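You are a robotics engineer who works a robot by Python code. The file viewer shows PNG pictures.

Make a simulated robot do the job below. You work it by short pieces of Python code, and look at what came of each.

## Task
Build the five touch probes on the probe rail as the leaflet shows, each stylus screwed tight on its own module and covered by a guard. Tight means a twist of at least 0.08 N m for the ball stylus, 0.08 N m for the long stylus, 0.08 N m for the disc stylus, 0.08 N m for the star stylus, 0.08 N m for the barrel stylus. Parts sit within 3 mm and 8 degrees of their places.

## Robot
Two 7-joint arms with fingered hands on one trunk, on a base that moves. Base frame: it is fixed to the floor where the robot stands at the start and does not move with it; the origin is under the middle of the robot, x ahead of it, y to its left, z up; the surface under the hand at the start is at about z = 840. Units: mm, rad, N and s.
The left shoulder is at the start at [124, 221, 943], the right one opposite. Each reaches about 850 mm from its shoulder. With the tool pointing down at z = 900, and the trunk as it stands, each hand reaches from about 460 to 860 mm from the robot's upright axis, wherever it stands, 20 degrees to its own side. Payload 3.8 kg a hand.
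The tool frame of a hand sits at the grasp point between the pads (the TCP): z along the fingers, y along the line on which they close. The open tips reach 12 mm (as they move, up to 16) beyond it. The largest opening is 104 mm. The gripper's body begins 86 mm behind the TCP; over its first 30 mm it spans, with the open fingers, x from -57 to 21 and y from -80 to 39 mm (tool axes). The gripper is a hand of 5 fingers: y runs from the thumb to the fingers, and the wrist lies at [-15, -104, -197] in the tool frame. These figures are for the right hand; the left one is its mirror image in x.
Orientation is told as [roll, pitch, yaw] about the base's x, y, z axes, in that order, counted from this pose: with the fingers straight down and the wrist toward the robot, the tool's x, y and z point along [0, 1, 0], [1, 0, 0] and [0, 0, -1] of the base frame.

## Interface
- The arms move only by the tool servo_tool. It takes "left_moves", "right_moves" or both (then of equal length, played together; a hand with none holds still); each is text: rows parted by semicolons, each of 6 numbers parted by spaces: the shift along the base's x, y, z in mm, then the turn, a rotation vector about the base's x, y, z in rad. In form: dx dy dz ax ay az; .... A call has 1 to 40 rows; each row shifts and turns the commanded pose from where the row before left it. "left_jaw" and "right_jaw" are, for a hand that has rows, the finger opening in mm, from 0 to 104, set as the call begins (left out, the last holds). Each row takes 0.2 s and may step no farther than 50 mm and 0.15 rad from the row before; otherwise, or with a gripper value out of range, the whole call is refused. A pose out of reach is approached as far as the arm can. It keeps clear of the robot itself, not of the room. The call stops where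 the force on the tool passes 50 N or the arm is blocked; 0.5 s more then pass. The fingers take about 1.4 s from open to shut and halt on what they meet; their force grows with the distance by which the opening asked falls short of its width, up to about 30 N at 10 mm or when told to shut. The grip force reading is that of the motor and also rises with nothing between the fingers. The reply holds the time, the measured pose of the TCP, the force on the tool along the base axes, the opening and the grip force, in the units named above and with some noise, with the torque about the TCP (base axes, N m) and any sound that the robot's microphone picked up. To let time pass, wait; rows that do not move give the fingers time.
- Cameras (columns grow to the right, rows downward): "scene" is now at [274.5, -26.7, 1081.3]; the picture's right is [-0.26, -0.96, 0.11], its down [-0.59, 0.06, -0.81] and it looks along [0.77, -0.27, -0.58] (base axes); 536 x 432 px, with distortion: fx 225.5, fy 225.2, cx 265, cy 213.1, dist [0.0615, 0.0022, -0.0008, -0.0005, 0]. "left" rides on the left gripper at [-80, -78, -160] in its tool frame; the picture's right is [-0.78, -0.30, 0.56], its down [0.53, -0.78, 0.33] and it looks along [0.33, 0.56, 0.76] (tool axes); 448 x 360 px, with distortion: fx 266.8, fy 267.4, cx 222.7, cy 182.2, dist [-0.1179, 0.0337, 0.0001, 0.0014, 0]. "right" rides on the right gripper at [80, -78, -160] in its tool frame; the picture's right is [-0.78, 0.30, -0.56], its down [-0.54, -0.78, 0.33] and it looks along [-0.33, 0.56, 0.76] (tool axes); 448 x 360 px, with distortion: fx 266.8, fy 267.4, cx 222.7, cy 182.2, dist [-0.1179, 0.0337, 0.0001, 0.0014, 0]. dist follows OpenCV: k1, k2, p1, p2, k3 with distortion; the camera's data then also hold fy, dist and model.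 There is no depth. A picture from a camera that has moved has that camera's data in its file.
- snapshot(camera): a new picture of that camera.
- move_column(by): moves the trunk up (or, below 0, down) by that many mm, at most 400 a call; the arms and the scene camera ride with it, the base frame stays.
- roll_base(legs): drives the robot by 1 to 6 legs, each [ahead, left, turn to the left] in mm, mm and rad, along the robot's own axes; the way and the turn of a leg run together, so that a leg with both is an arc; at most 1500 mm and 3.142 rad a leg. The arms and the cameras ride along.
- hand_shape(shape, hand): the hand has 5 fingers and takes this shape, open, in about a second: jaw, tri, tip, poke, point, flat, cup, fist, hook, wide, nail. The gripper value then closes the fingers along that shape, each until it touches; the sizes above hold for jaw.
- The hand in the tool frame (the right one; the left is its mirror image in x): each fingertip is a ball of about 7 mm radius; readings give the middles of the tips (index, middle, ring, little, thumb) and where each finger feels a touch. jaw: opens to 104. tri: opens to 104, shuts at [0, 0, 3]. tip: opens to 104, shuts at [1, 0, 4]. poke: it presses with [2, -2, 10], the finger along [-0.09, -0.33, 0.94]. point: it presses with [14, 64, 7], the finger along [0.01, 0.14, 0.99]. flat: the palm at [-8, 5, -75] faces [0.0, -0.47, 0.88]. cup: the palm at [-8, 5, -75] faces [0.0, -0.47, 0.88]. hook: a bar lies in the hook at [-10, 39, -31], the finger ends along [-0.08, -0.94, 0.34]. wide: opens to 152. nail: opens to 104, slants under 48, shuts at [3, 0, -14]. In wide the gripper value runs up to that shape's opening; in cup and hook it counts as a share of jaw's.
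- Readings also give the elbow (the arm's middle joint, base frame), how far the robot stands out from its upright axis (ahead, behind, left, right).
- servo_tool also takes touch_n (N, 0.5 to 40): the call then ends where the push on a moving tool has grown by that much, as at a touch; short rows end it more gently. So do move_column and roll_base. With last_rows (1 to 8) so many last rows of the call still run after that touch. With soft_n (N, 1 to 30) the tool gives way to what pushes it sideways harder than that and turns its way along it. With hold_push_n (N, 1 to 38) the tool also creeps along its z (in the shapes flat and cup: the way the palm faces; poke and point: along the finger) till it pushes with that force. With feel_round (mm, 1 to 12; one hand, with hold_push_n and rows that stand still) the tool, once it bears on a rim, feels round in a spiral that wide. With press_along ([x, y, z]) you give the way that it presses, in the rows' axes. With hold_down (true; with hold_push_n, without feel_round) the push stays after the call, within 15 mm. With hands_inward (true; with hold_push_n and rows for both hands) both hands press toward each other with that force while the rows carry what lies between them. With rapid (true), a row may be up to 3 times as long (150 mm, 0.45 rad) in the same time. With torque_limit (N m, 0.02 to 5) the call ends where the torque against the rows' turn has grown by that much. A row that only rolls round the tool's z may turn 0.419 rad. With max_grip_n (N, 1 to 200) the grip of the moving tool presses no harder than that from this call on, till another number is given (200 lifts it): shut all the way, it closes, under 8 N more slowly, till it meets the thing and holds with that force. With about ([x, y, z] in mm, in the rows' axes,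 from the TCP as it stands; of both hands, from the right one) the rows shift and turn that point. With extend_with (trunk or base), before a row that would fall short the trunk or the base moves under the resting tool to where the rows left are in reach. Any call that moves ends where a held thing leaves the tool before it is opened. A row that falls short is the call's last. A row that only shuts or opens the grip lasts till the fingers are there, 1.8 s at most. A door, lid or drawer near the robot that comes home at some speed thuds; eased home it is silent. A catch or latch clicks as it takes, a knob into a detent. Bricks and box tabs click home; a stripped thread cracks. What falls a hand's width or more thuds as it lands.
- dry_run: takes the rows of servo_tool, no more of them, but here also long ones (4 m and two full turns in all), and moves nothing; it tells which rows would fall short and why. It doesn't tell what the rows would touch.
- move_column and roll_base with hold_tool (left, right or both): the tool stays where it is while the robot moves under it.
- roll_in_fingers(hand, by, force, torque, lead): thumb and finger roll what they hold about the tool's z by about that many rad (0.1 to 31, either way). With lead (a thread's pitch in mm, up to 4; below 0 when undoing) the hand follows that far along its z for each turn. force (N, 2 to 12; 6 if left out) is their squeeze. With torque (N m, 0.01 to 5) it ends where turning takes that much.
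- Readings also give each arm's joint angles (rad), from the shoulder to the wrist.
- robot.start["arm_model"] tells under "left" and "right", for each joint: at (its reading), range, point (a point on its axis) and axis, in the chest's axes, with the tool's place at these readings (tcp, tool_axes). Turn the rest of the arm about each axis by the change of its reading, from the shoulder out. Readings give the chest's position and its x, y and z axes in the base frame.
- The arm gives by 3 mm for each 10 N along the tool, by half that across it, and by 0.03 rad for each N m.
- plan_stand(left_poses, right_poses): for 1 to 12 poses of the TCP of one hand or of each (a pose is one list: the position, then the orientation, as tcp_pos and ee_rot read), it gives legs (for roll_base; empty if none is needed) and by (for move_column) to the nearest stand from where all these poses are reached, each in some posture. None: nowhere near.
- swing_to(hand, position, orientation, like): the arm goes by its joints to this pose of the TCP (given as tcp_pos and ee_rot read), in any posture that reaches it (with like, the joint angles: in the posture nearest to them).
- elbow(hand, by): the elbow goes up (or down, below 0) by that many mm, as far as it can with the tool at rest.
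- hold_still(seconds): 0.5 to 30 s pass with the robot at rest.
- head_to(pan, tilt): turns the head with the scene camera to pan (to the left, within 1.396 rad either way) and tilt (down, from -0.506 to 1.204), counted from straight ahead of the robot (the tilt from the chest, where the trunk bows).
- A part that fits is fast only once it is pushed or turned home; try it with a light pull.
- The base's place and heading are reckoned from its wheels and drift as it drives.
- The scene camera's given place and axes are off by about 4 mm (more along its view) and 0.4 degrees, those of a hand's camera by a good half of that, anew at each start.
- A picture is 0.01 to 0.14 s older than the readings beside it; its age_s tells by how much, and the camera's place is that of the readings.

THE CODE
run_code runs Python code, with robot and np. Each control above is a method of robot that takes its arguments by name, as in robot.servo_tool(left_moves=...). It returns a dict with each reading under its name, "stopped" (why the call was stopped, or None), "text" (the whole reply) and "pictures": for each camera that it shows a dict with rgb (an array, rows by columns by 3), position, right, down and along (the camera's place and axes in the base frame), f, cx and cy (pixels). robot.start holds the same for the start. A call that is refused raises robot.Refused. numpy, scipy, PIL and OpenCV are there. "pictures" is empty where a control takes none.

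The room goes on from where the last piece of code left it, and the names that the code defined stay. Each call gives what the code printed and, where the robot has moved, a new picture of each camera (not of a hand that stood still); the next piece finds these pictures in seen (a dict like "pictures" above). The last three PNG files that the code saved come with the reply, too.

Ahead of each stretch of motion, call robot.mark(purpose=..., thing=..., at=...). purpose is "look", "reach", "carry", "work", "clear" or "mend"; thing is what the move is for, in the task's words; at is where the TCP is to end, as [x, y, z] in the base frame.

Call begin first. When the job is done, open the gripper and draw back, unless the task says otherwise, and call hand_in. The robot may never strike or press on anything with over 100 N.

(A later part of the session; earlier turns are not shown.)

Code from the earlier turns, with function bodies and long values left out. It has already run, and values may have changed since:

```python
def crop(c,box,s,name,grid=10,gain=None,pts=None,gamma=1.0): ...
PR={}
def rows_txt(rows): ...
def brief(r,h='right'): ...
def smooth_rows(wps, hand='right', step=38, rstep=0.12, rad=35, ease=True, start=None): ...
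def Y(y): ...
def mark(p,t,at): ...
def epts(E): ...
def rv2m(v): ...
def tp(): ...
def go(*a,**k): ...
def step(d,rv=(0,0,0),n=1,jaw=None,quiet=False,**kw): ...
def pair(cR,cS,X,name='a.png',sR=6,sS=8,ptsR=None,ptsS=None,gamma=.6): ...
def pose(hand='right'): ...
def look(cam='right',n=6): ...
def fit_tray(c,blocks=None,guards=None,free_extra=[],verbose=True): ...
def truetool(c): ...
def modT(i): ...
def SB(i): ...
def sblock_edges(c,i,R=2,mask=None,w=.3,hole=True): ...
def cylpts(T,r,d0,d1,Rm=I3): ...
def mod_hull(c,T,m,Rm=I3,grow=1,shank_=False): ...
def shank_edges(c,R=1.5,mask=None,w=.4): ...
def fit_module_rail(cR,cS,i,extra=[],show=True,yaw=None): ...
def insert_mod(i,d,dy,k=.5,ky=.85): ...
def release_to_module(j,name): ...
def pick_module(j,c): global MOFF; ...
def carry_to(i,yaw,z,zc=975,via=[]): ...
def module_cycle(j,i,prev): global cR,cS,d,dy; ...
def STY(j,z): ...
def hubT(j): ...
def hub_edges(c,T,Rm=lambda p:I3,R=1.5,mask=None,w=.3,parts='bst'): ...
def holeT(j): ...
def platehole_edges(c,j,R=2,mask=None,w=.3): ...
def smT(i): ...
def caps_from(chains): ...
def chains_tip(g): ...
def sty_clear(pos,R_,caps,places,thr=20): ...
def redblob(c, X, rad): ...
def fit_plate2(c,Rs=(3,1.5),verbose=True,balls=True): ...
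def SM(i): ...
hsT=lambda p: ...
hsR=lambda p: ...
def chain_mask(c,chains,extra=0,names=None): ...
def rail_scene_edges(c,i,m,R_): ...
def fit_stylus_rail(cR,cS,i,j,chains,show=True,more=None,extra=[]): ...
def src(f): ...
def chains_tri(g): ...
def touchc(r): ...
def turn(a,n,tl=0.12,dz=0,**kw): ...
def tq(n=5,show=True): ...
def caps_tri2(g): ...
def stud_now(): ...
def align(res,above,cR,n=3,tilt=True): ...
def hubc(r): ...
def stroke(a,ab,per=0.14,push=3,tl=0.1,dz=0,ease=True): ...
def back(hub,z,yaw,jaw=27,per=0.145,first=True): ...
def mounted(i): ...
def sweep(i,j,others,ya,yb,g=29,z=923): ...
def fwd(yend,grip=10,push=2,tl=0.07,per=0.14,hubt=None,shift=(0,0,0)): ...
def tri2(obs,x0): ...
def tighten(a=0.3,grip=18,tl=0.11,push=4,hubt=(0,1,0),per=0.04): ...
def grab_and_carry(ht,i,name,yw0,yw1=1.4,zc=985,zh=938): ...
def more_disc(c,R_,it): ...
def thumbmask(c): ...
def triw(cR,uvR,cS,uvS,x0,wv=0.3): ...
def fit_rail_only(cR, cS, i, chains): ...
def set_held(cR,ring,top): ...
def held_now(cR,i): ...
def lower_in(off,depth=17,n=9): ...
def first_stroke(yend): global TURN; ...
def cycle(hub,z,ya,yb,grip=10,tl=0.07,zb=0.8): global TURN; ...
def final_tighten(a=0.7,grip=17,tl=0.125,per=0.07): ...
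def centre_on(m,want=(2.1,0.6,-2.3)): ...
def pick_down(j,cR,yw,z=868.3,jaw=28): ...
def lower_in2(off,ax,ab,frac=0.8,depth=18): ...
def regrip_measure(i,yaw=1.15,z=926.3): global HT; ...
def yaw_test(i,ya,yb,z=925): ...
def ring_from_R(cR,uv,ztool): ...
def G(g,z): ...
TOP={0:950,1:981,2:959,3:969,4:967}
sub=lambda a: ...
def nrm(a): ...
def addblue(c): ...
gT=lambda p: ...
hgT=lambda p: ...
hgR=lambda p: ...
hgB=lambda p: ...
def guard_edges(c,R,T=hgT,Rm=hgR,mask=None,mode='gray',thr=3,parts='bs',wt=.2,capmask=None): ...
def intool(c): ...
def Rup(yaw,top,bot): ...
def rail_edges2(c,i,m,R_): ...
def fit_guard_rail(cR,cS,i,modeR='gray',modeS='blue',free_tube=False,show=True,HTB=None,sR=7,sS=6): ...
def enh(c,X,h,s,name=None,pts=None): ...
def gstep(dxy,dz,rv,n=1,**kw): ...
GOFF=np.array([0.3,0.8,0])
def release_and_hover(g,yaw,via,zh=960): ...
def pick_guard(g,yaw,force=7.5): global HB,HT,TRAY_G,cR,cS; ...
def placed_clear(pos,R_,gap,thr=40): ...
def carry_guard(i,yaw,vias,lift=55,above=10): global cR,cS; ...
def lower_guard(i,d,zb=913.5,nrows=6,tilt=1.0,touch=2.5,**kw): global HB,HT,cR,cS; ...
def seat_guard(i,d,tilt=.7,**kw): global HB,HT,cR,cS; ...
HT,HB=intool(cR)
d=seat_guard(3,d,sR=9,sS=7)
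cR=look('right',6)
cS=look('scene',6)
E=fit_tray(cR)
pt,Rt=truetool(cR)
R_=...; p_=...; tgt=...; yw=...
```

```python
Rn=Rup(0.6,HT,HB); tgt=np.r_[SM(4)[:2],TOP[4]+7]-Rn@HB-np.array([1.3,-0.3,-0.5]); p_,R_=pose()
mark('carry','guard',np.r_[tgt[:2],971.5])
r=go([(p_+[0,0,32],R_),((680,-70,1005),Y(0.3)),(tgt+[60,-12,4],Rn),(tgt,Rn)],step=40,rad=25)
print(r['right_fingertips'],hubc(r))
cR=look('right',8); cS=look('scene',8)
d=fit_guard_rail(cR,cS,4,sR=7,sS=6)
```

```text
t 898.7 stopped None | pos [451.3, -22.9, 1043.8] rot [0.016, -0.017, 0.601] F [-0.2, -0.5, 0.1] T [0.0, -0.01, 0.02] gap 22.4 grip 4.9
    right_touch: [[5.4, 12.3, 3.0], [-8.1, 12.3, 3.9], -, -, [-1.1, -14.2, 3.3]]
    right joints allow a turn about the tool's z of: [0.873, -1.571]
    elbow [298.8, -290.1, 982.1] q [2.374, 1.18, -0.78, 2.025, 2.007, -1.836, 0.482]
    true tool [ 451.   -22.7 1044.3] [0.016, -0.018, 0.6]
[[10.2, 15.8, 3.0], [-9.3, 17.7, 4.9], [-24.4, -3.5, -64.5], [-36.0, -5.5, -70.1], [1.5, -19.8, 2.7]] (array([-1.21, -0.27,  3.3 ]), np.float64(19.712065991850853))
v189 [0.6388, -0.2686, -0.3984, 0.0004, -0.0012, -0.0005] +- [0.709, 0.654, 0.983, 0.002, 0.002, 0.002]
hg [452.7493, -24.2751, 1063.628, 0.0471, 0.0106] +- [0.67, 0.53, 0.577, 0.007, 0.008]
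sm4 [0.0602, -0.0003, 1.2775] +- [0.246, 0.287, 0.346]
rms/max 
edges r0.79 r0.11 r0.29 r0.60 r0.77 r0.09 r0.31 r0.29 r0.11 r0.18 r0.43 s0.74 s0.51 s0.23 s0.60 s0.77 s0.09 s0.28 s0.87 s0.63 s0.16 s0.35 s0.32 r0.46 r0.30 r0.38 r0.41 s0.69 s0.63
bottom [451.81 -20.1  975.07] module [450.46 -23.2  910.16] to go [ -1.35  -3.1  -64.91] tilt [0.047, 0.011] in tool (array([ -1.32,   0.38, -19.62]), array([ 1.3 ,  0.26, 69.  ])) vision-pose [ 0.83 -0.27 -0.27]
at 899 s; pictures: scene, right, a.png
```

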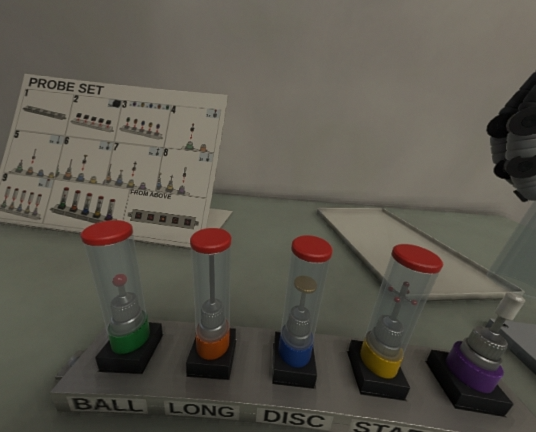

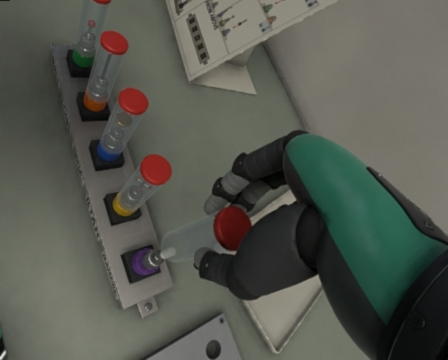

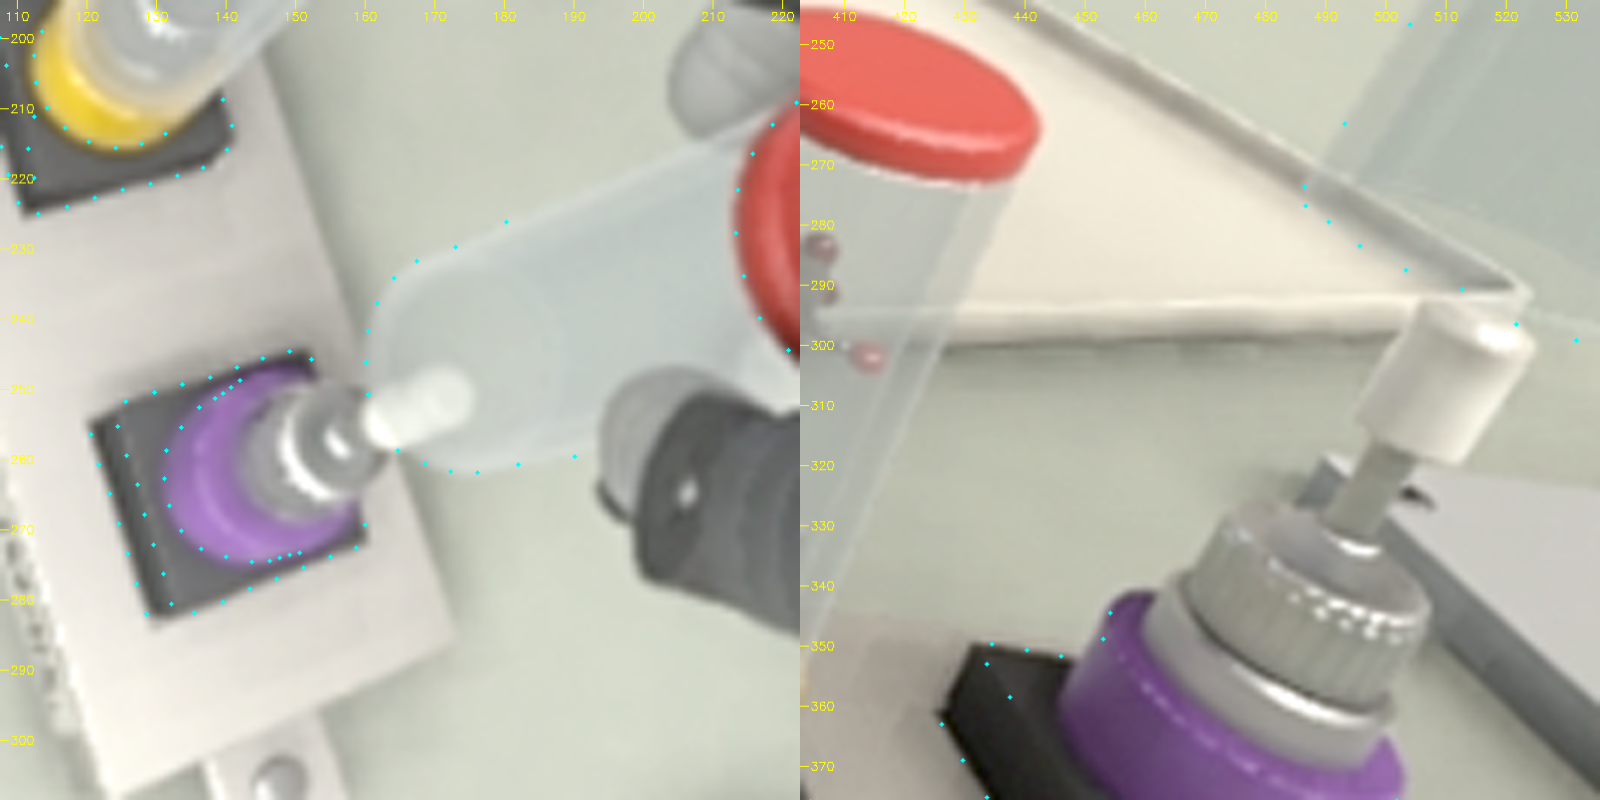

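```python
d=lower_guard(4,d,928,6,tilt=.7,touch=2,sR=9,sS=7)
```

```text
t 901.1 stopped None | pos [448.1, -22.6, 996.5] rot [-0.012, -0.005, 0.6] F [-1.2, -0.2, -0.2] T [0.05, 0.02, -0.02] gap 21.9 grip 5.9
    right_touch: [[5.9, 13.6, 3.3], [-8.0, 13.0, 4.9], -, -, [-0.8, -14.7, 2.4]]
    right joints allow a turn about the tool's z of: [0.873, -1.745]
    true tool [448.5 -23.4 997.2] [-0.012, -0.005, 0.599]
[[9.0, 18.1, 3.2], [-9.2, 18.1, 4.8], [-25.4, -5.7, -63.3], [-36.0, -5.5, -70.1], [1.5, -19.8, 2.7]] (array([-0.1 ,  0.21,  3.3 ]), np.float64(20.072577332630477))
v191 [0.2598, -0.6992, -0.5923, -0.0001, -0.0004, -0.0003] +- [0.632, 0.596, 0.922, 0.002, 0.002, 0.002]
hg [450.3372, -25.2684, 1015.985, 0.0391, 0.0311] +- [0.672, 0.488, 0.724, 0.007, 0.008]
sm4 [0.0935, -0.0285, 1.3092] +- [0.245, 0.284, 0.352]
rms/max 
edges r0.57 r0.20 r0.17 r0.65 r0.68 r0.18 r0.17 r0.35 r0.44 r0.22 r0.25 r0.49 s0.70 s0.64 s0.28 s0.80 s0.67 s0.11 s0.32 s0.78 s0.50 s0.18 s0.21 s0.33 r0.26 r0.45 r0.17 r0.26 s0.81 s0.93
bottom [447.58 -21.8  927.43] module [450.5  -23.23 910.19] to go [  2.92  -1.43 -17.25] tilt [0.039, 0.031] in tool (array([ -1.98,   0.71, -19.35]), array([ 3.53, -0.06, 69.14])) vision-pose [ 0.32 -0.75 -0.54]
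at 901 s; pictures: scene, right, a.png
```

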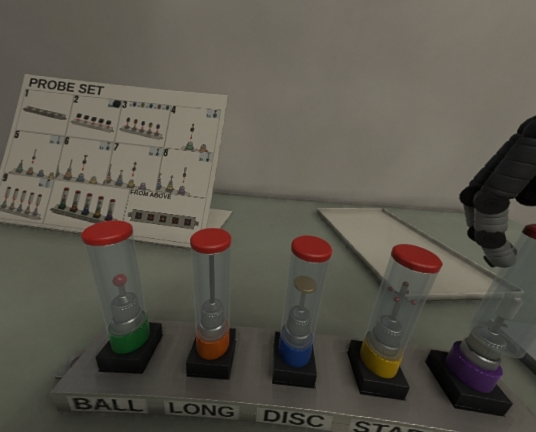

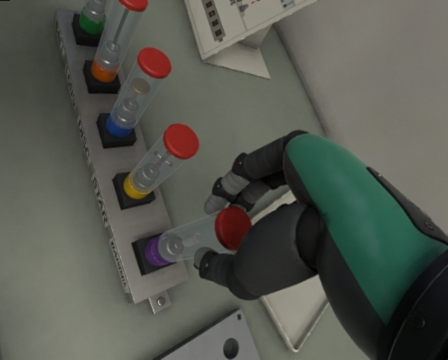

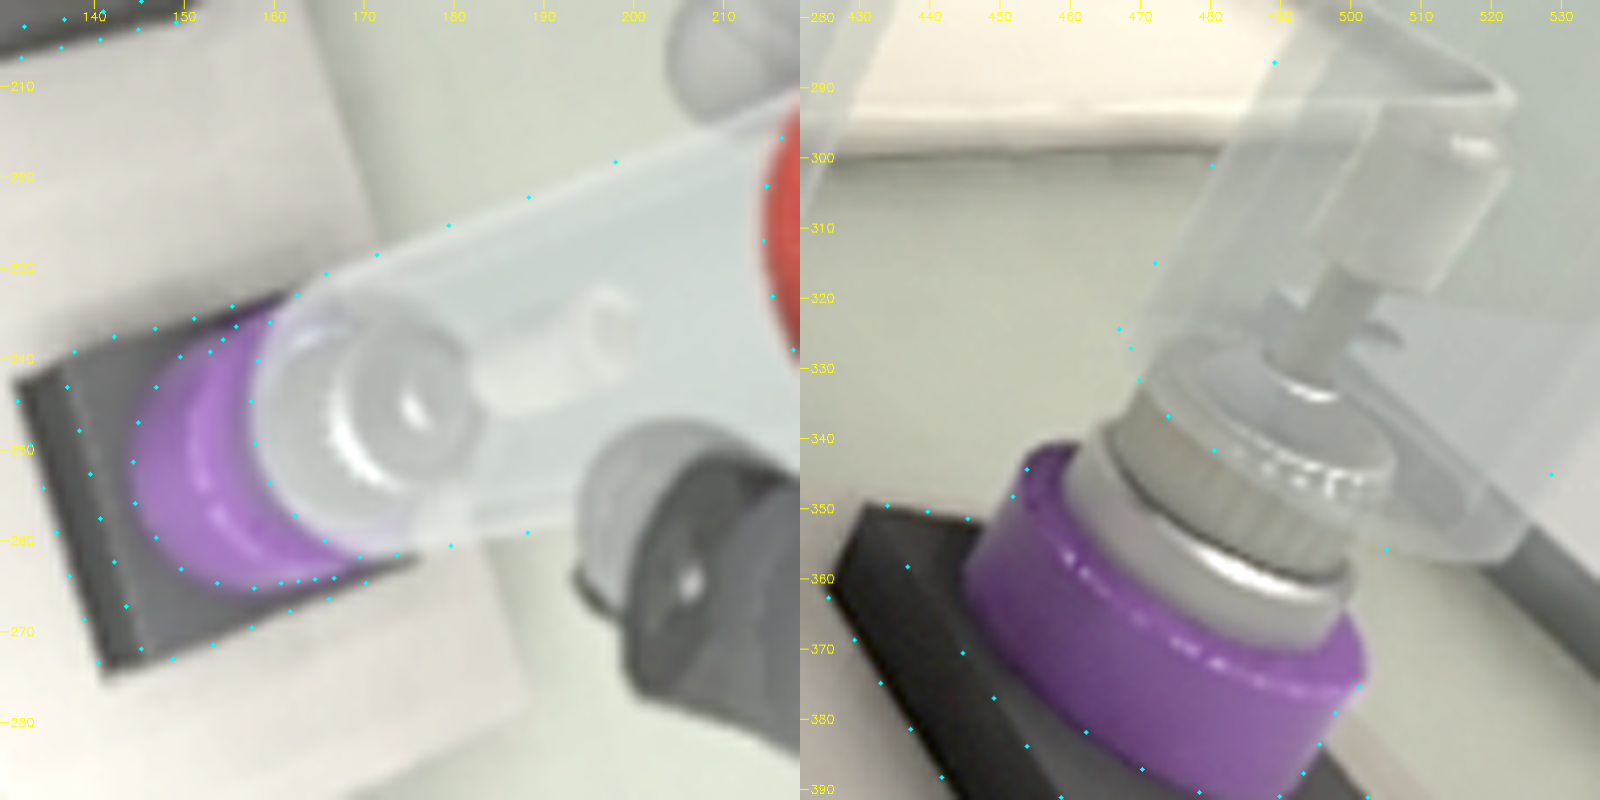

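```python
HT,HB=intool(cR)
p_,R_=pose(); B=R_@HB; rv=np.r_[-PR['hg'][3:5]*.9,0]; sh=B-rv2m(rv)@B+np.r_[d[:2],0]
rows=[np.r_[sh[:2]/2,-.5,rv/2]]*2+[np.r_[0,0,-3.1,0,0,0]]*4
r=robot.servo_tool(right_moves=rows_txt(rows),touch_n=2); brief(r); tp()
print(r['right_fingertips'],hubc(r))
cR=look('right',8); cS=look('scene',8)
d=fit_guard_rail(cR,cS,4,sR=10,sS=8)
```

```text
t 902.8 stopped None | pos [448.0, -22.4, 983.4] rot [-0.054, -0.006, 0.603] F [-0.2, -0.1, 0.4] T [0.04, 0.0, 0.01] gap 21.9 grip 5.3
    right_touch: [[5.6, 13.6, 3.8], [-8.3, 13.0, 3.7], -, -, [-0.8, -14.1, 2.2]]
    right joints allow a turn about the tool's z of: [0.873, -1.745]
    true tool [448.6 -22.3 983.3] [-0.054, -0.005, 0.601]
[[9.7, 17.9, 3.4], [-8.9, 18.8, 4.4], [-25.4, -5.7, -63.3], [-36.0, -5.5, -70.1], [-0.5, -20.1, 2.9]] (array([-0.48,  0.26,  3.3 ]), np.float64(20.362308727783482))
v193 [1.1815, -0.3585, 0.3097, 0.0003, -0.001, -0.0006] +- [0.639, 0.568, 0.839, 0.002, 0.002, 0.002]
hg [450.4716, -22.5047, 1003.2551, -0.0289, -0.0217] +- [0.596, 0.474, 0.535, 0.006, 0.007]
sm4 [0.1279, -0.0727, 1.2084] +- [0.245, 0.277, 0.342]
rms/max 
edges r0.17 r0.44 r0.88 r0.13 r0.26 r0.44 r0.48 r0.22 r0.18 r0.60 s0.79 s0.57 s0.31 s0.61 s0.66 s0.11 s0.27 s0.69 s0.47 s0.17 s0.17 s0.34 r0.53 r0.27 r0.53 r0.39 s0.56 s1.01 s0.54 s0.61
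bottom [452.39 -25.06 914.65] module [450.53 -23.28 910.09] to go [-1.86  1.79 -4.56] tilt [-0.029, -0.022] in tool (array([ -1.22,   0.7 , -19.53]), array([ 0.41,  0.28, 69.12])) vision-pose [ 1.32 -0.38  0.42]
at 903 s; pictures: scene, right, a.png
```

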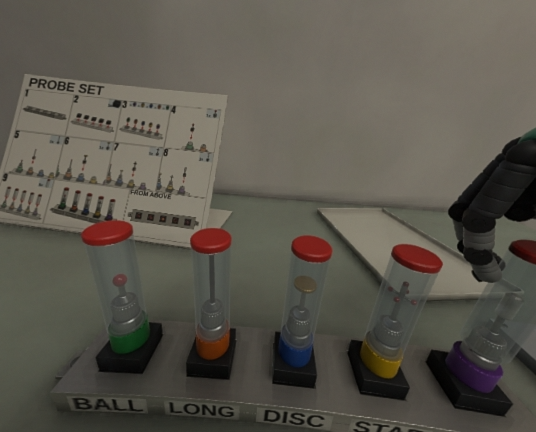

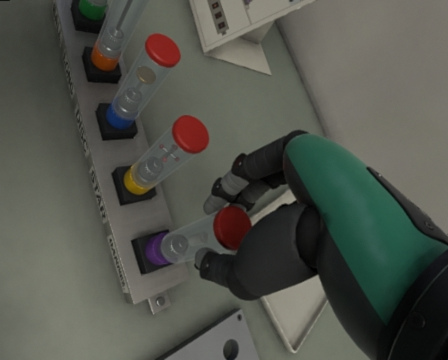

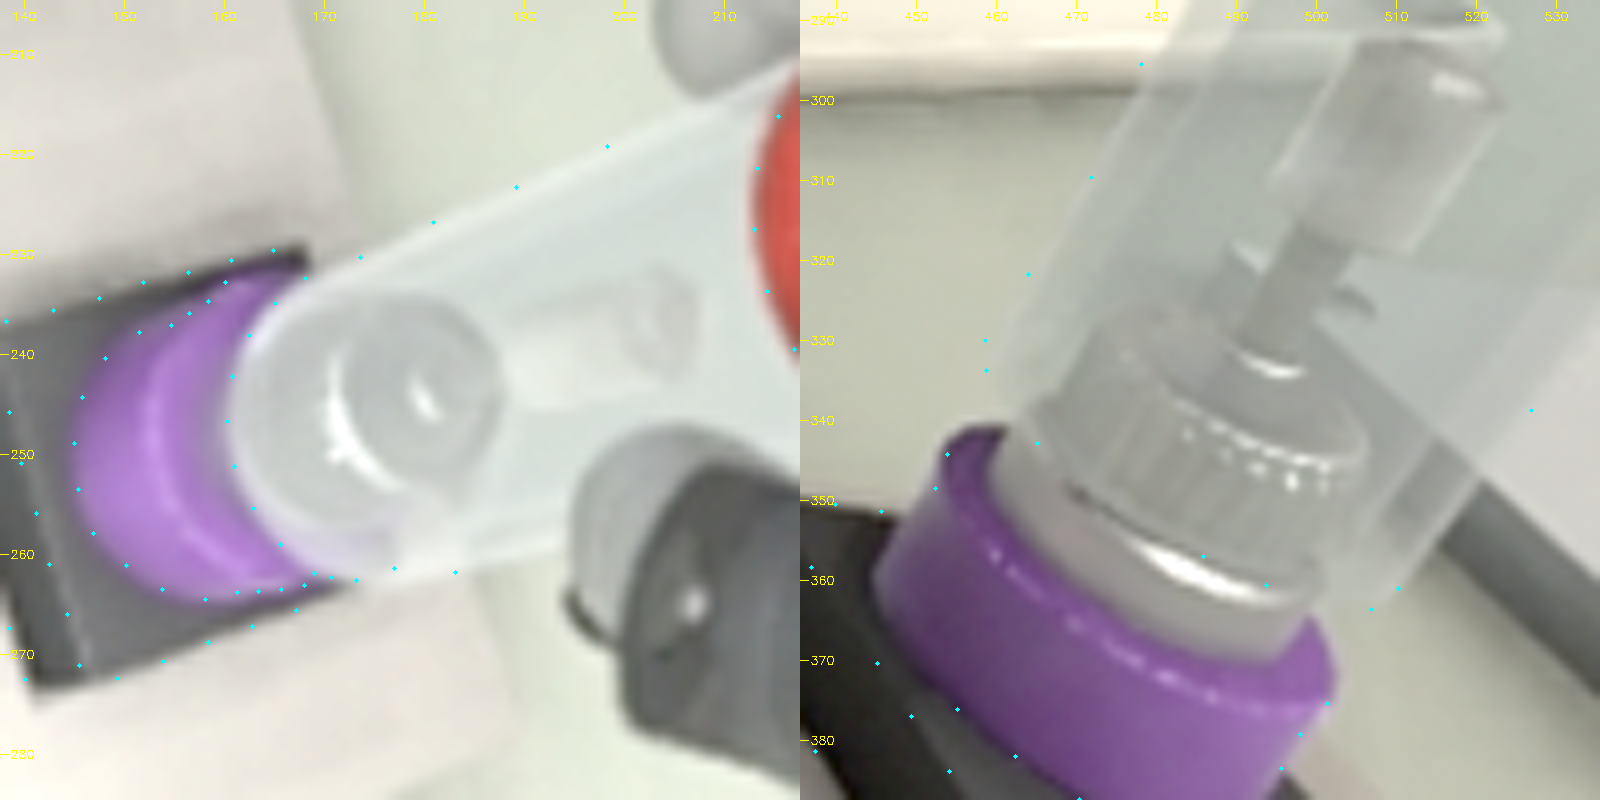

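```python
HT,HB=intool(cR)
cR=look('right',8); cS=look('scene',8)
d=fit_guard_rail(cR,cS,4,sR=10,sS=8)
```

```text
v195 [1.1285, -0.3184, 0.5412, 0.0, -0.0008, -0.0006] +- [0.636, 0.57, 0.886, 0.002, 0.002, 0.002]
hg [450.6856, -22.4665, 1003.13, -0.0305, -0.0154] +- [0.679, 0.476, 0.544, 0.006, 0.008]
sm4 [0.1297, -0.0927, 1.2657] +- [0.245, 0.277, 0.343]
rms/max 
edges r0.17 r0.71 r0.88 r0.12 r0.29 r0.57 r0.47 r0.20 r0.18 r0.55 s0.77 s0.59 s0.40 s0.72 s0.66 s0.13 s0.33 s0.80 s0.46 s0.16 s0.14 s0.40 r0.47 r0.25 r0.61 r0.36 s0.30 s1.02 s0.94 s0.63
bottom [452.05 -25.17 914.52] module [450.53 -23.3  910.15] to go [-1.52  1.88 -4.37] tilt [-0.031, -0.015] in tool (array([ -1.34,   0.96, -19.18]), array([ 0.5 ,  0.02, 69.46])) vision-pose [ 1.24 -0.38  0.63]
at 903 s; pictures: a.png
```

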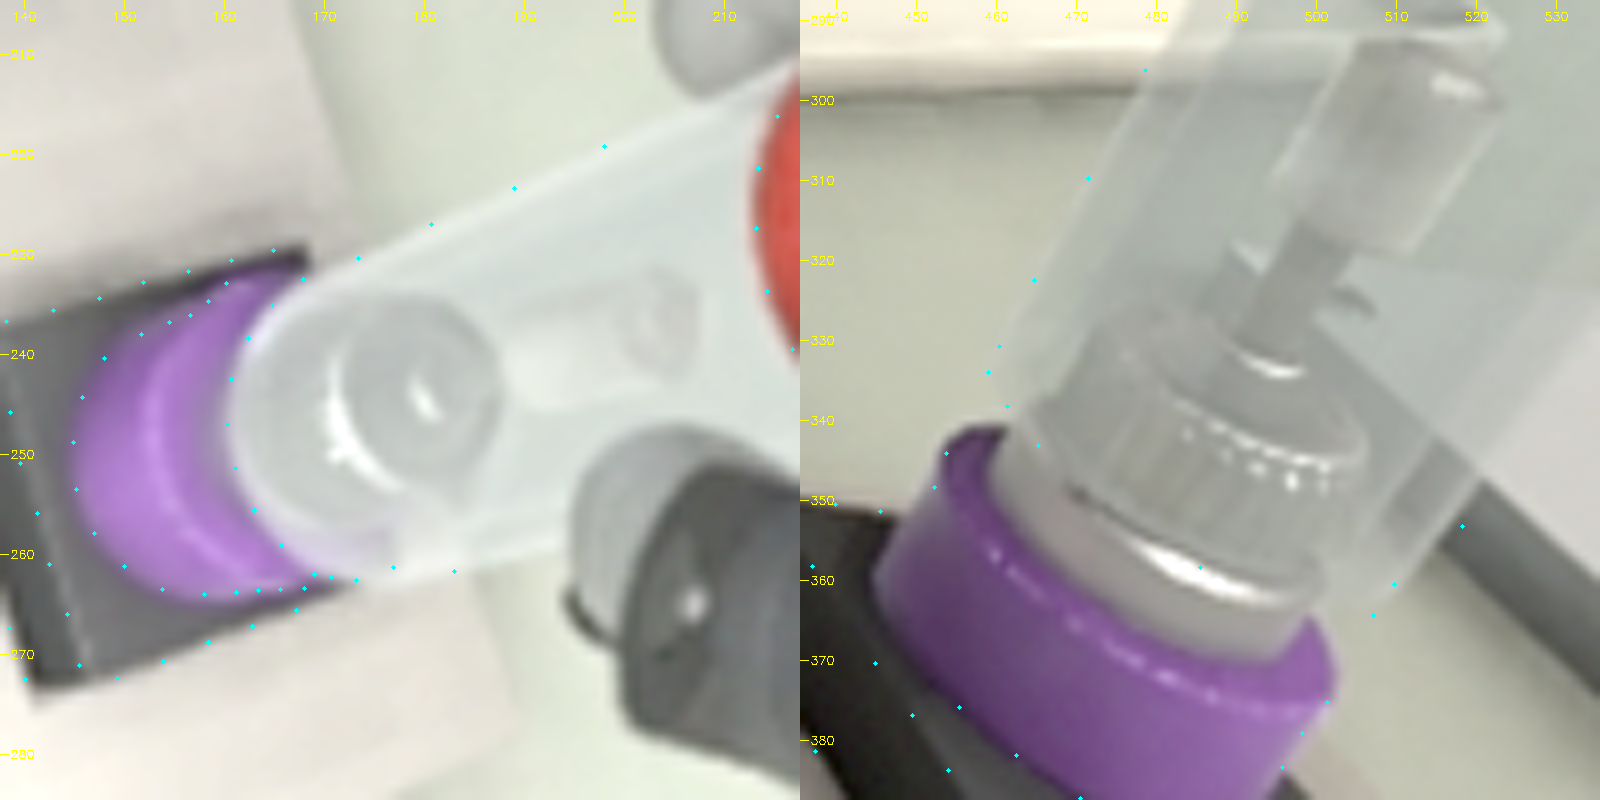

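```python
HT,HB=intool(cR)
r=gstep(d[:2]*.9,-2.2,-PR['hg'][3:5]*.9,n=2,touch_n=2)
print(r['right_fingertips'],hubc(r))
cR=look('right',8); cS=look('scene',8)
d=fit_guard_rail(cR,cS,4,sR=10,sS=8)
```

```text
t 903.7 stopped None | pos [448.2, -22.5, 981.9] rot [-0.03, -0.014, 0.6] F [0.1, -0.6, 1.0] T [0.01, -0.01, -0.01] gap 21.9 grip 5.3
    right_touch: [[6.7, 13.3, 4.0], [-7.4, 13.0, 4.6], -, -, [-0.8, -14.6, 3.4]]
    right joints allow a turn about the tool's z of: [1.047, -1.745]
    true tool [448.7 -22.5 982.1] [-0.032, -0.014, 0.6]
[[9.7, 17.9, 3.4], [-8.9, 18.8, 4.4], [-25.4, -5.7, -63.3], [-36.0, -5.5, -70.1], [-0.5, -20.1, 2.9]] (array([-0.48,  0.26,  3.3 ]), np.float64(20.362308727783482))
v197 [0.8736, -0.7043, -0.3181, -0.0003, -0.0002, -0.0004] +- [0.622, 0.573, 0.884, 0.002, 0.002, 0.002]
hg [450.4224, -23.3908, 1001.0748, -0.0196, -0.0192] +- [0.642, 0.47, 0.541, 0.006, 0.007]
sm4 [0.1297, -0.0208, 1.2305] +- [0.245, 0.28, 0.342]
rms/max 
edges r0.16 r0.36 r0.98 r0.20 r0.15 r0.63 r0.40 r0.19 r0.48 r0.73 s0.75 s0.57 s0.32 s0.59 s0.70 s0.14 s0.28 s0.80 s0.50 s0.19 s0.53 s0.40 r0.38 r0.35 r0.11 r0.24 s0.35 s0.76 s0.69 s0.21
bottom [452.12 -25.13 912.45] module [450.53 -23.22 910.11] to go [-1.59  1.9  -2.34] tilt [-0.02, -0.019] in tool (array([ -1.11,   0.88, -19.21]), array([-0.66,  0.07, 69.45])) vision-pose [ 0.9  -0.8  -0.29]
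at 904 s; pictures: scene, a.png
```

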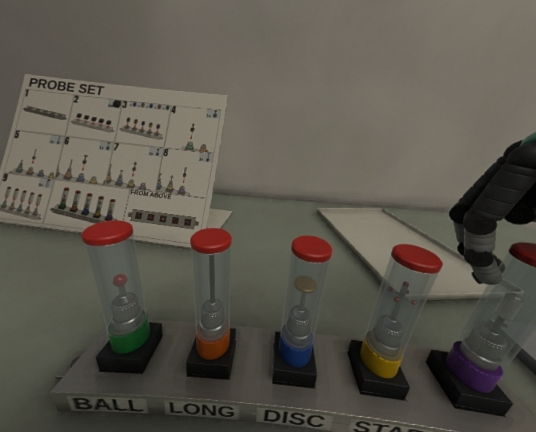

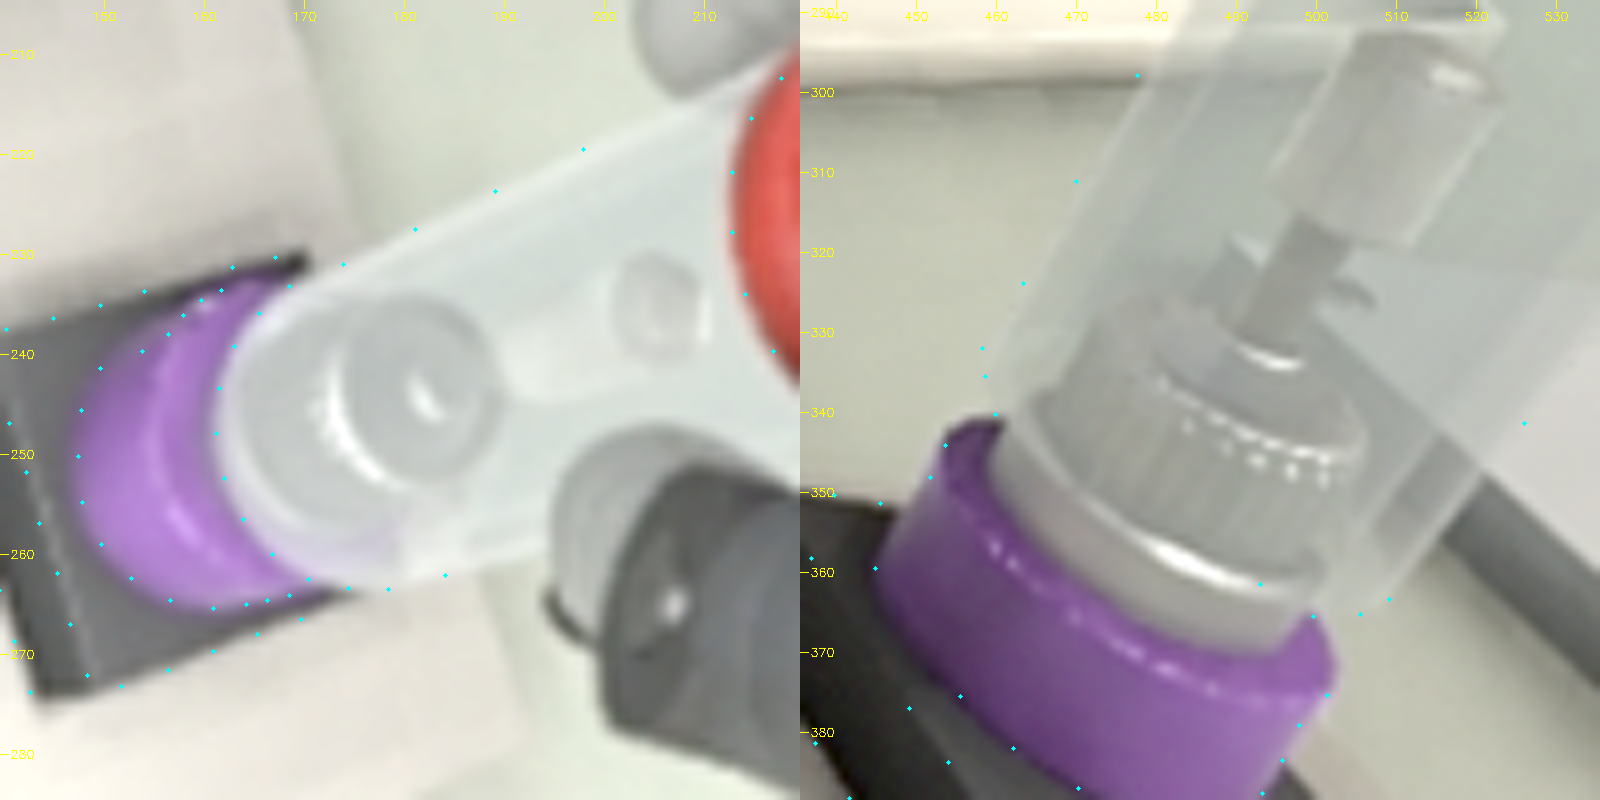

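```python
HT,HB=intool(cR)
r=gstep(d[:2],0,-PR['hg'][3:5],n=2)
print(r['right_fingertips'],hubc(r))
cR=look('right',8); cS=look('scene',8)
d=fit_guard_rail(cR,cS,4,sR=10,sS=8)
```

```text
t 904.5 stopped None | pos [447.6, -21.7, 981.1] rot [0.002, -0.006, 0.599] F [0.2, -0.5, -0.3] T [-0.02, 0.01, -0.01] gap 22.0 grip 5.2
    right_touch: [[6.6, 13.1, 3.8], [-7.9, 12.7, 3.4], -, -, [-1.3, -13.9, 3.3]]
    right joints allow a turn about the tool's z of: [1.047, -1.745]
    true tool [447.7 -22.2 981.4] [0.001, -0.007, 0.599]
[[9.7, 17.9, 3.4], [-8.9, 18.8, 4.4], [-25.4, -5.7, -63.3], [-36.0, -5.5, -70.1], [-0.5, -20.1, 2.9]] (array([-0.48,  0.26,  3.3 ]), np.float64(20.362308727783482))
v199 [1.766, -0.3263, 0.3556, -0.0005, -0.0004, -0.0002] +- [0.636, 0.578, 0.9, 0.002, 0.002, 0.002]
hg [450.8003, -22.8513, 1000.9538, -0.0, 0.006] +- [0.634, 0.467, 0.547, 0.006, 0.007]
sm4 [0.1283, -0.0177, 1.1658] +- [0.244, 0.283, 0.344]
rms/max 
edges r0.26 r0.48 r0.68 r0.27 r0.16 r0.53 r0.61 r0.18 r0.56 r0.22 s0.77 s0.60 s0.35 s0.72 s0.68 s0.16 s0.35 s0.85 s0.44 s0.18 s0.33 s0.56 r0.44 r0.22 r0.27 r0.36 s0.26 s1.30 s0.90 s0.53
bottom [450.27 -22.86 912.29] module [450.53 -23.22 910.05] to go [ 0.26 -0.36 -2.25] tilt [-0.0, 0.006] in tool (array([ -0.91,   1.05, -19.15]), array([-0.67, -0.01, 69.51])) vision-pose [ 1.83 -0.42  0.41]
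at 904 s; pictures: scene, a.png
```

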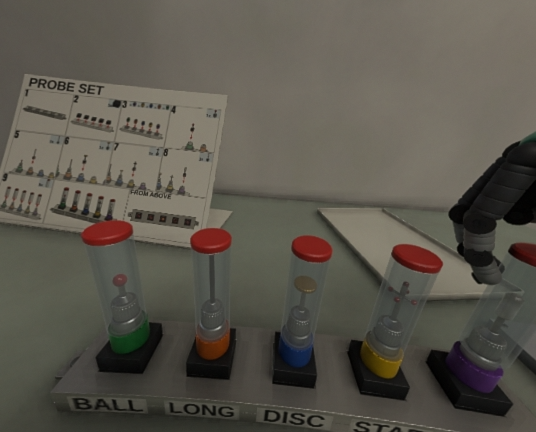

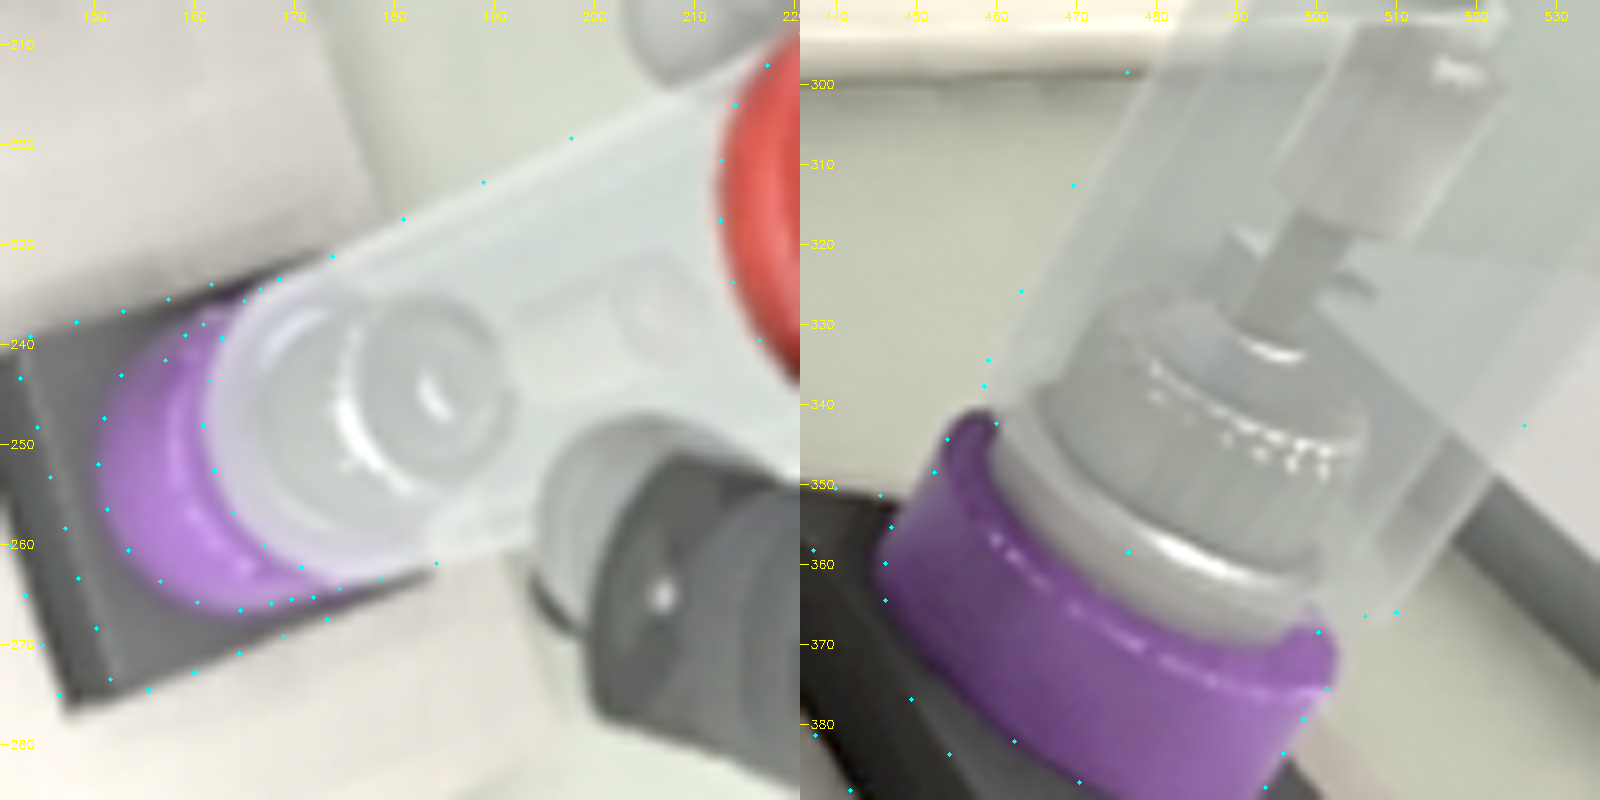

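```python
d=seat_guard(4,d*np.r_[.7,.7,1],tilt=0,sR=10,sS=8)
```

```text
t 906.7 stopped stopped in row 7 (right hand): the force on the tool changed by as much as was asked; the commanded pose now lies on the row's line, as far along as the tool got | pos [449.0, -21.8, 969.8] rot [0.002, -0.008, 0.599] F [-0.2, 0.9, 2.5] T [-0.03, 0.0, 0.04] gap 21.2 grip 6.8
    right_touch: [[6.3, 13.6, 3.8], [-8.2, 13.0, 4.8], -, -, [-1.2, -14.2, 1.8]]
    right joints allow a turn about the tool's z of: [1.047, -1.745]
    stopped in row 7 (right hand): the force on the tool changed by as much as was asked; the commanded pose now lies on the row's line, as far along as the tool got
    true tool [448.8 -21.9 970.2] [0.001, -0.008, 0.598]
v201 [0.7195, -0.7421, 0.676, -0.0002, -0.0007, -0.0002] +- [0.617, 0.569, 0.874, 0.002, 0.002, 0.002]
hg [450.7738, -23.1929, 990.8391, 0.0027, 0.0079] +- [0.617, 0.469, 0.521, 0.006, 0.007]
sm4 [0.0655, 0.0157, 1.2297] +- [0.248, 0.301, 0.344]
rms/max 
edges r0.24 r0.16 r0.58 r0.88 r0.17 r0.22 r0.37 r0.63 r0.15 r0.18 s0.74 s0.72 s0.31 s0.59 s0.71 s0.10 s0.34 s0.85 s0.56 s0.14 s0.22 s0.24 r0.49 r0.22 r0.15 r0.30 s0.37 s0.98 s0.96 s0.79
bottom [450.07 -22.96 902.18] module [450.47 -23.19 910.11] to go [ 0.4  -0.23  7.93] tilt [0.003, 0.008] in tool (array([ -1.03,   0.86, -19.87]), array([-0.52, -0.31, 68.78])) vision-pose [ 0.83 -0.79  0.76]
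at 907 s; pictures: scene, right, a.png
```

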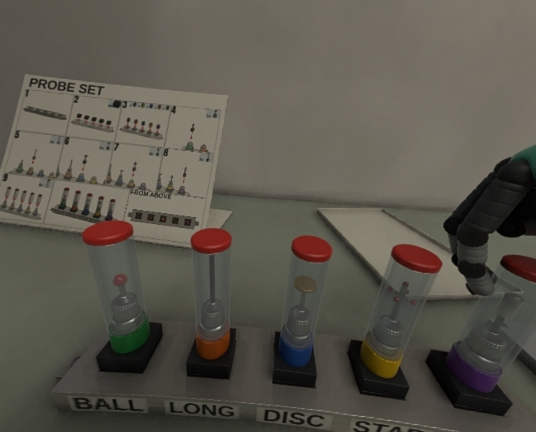

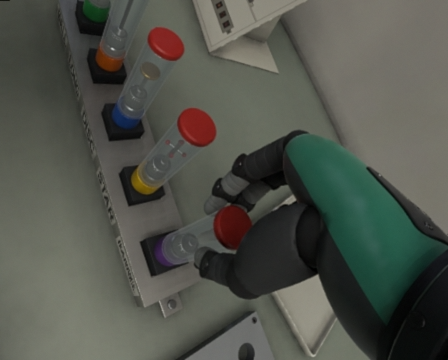

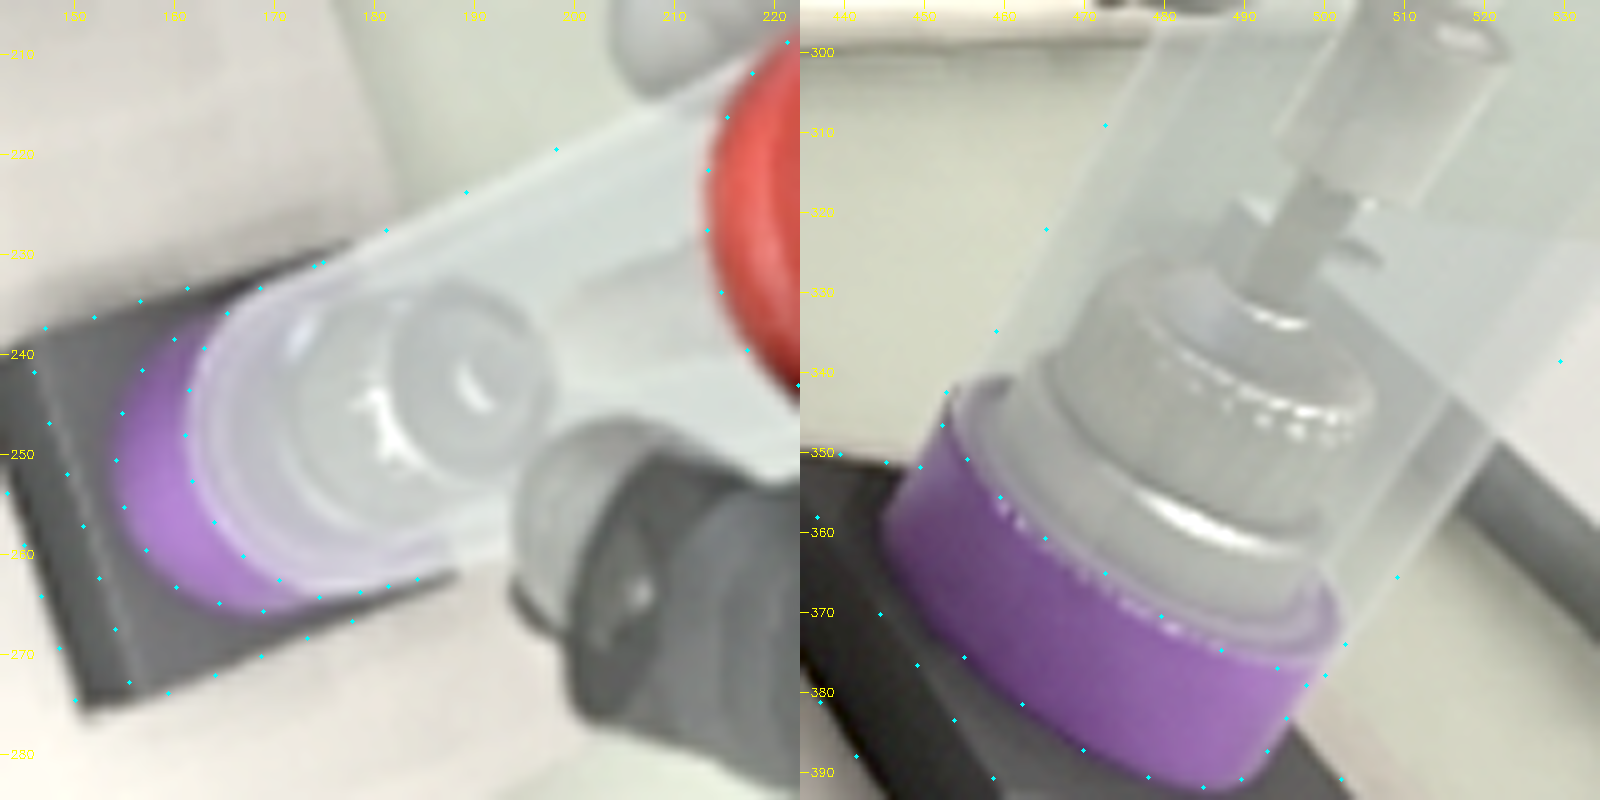

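```python
PLACED=[0,1,2,3,4]
p_,R_=pose()
end=np.array([470.,-165,1065])
mark('clear','guard',end)
r=step([0,0,0],n=1,jaw=46,quiet=True)
r=go([(p_+[0,0,68],R_),(end,Y(0.6))],step=35,rad=25)
cR=look('right',10); cS=look('scene',10)
crop(cS,(40,200,536,432),3,'a.png',grid=0,gamma=.7)
crop(cR,(0,0,300,300),3,'b.png',grid=0,gamma=.7)
```

```text
t 908.4 stopped None | pos [448.1, -23.0, 970.0] rot [0.002, -0.008, 0.599] F [-0.5, -0.5, 0.4] T [0.0, 0.0, 0.0] gap 45.5 grip 0.1
    right_mean force: [-0.06, -0.09, 0.77]
    right joints allow a turn about the tool's z of: [1.047, -1.745]
t 910.4 stopped None | pos [470.2, -164.2, 1065.8] rot [-0.001, -0.003, 0.601] F [-0.2, 0.1, -0.6] T [0.0, 0.01, 0.03] gap 45.6 grip 0.1
    right joints allow a turn about the tool's z of: [0.698, -0.698]
    elbow [267.5, -305.2, 962.7] q [2.32, 1.309, -0.712, 1.702, 1.937, -2.016, 0.049]
    true tool [ 470.8 -164.2 1065.7] [-0.001, -0.004, 0.6]
at 910 s; pictures: scene, right, a.png, b.png
```

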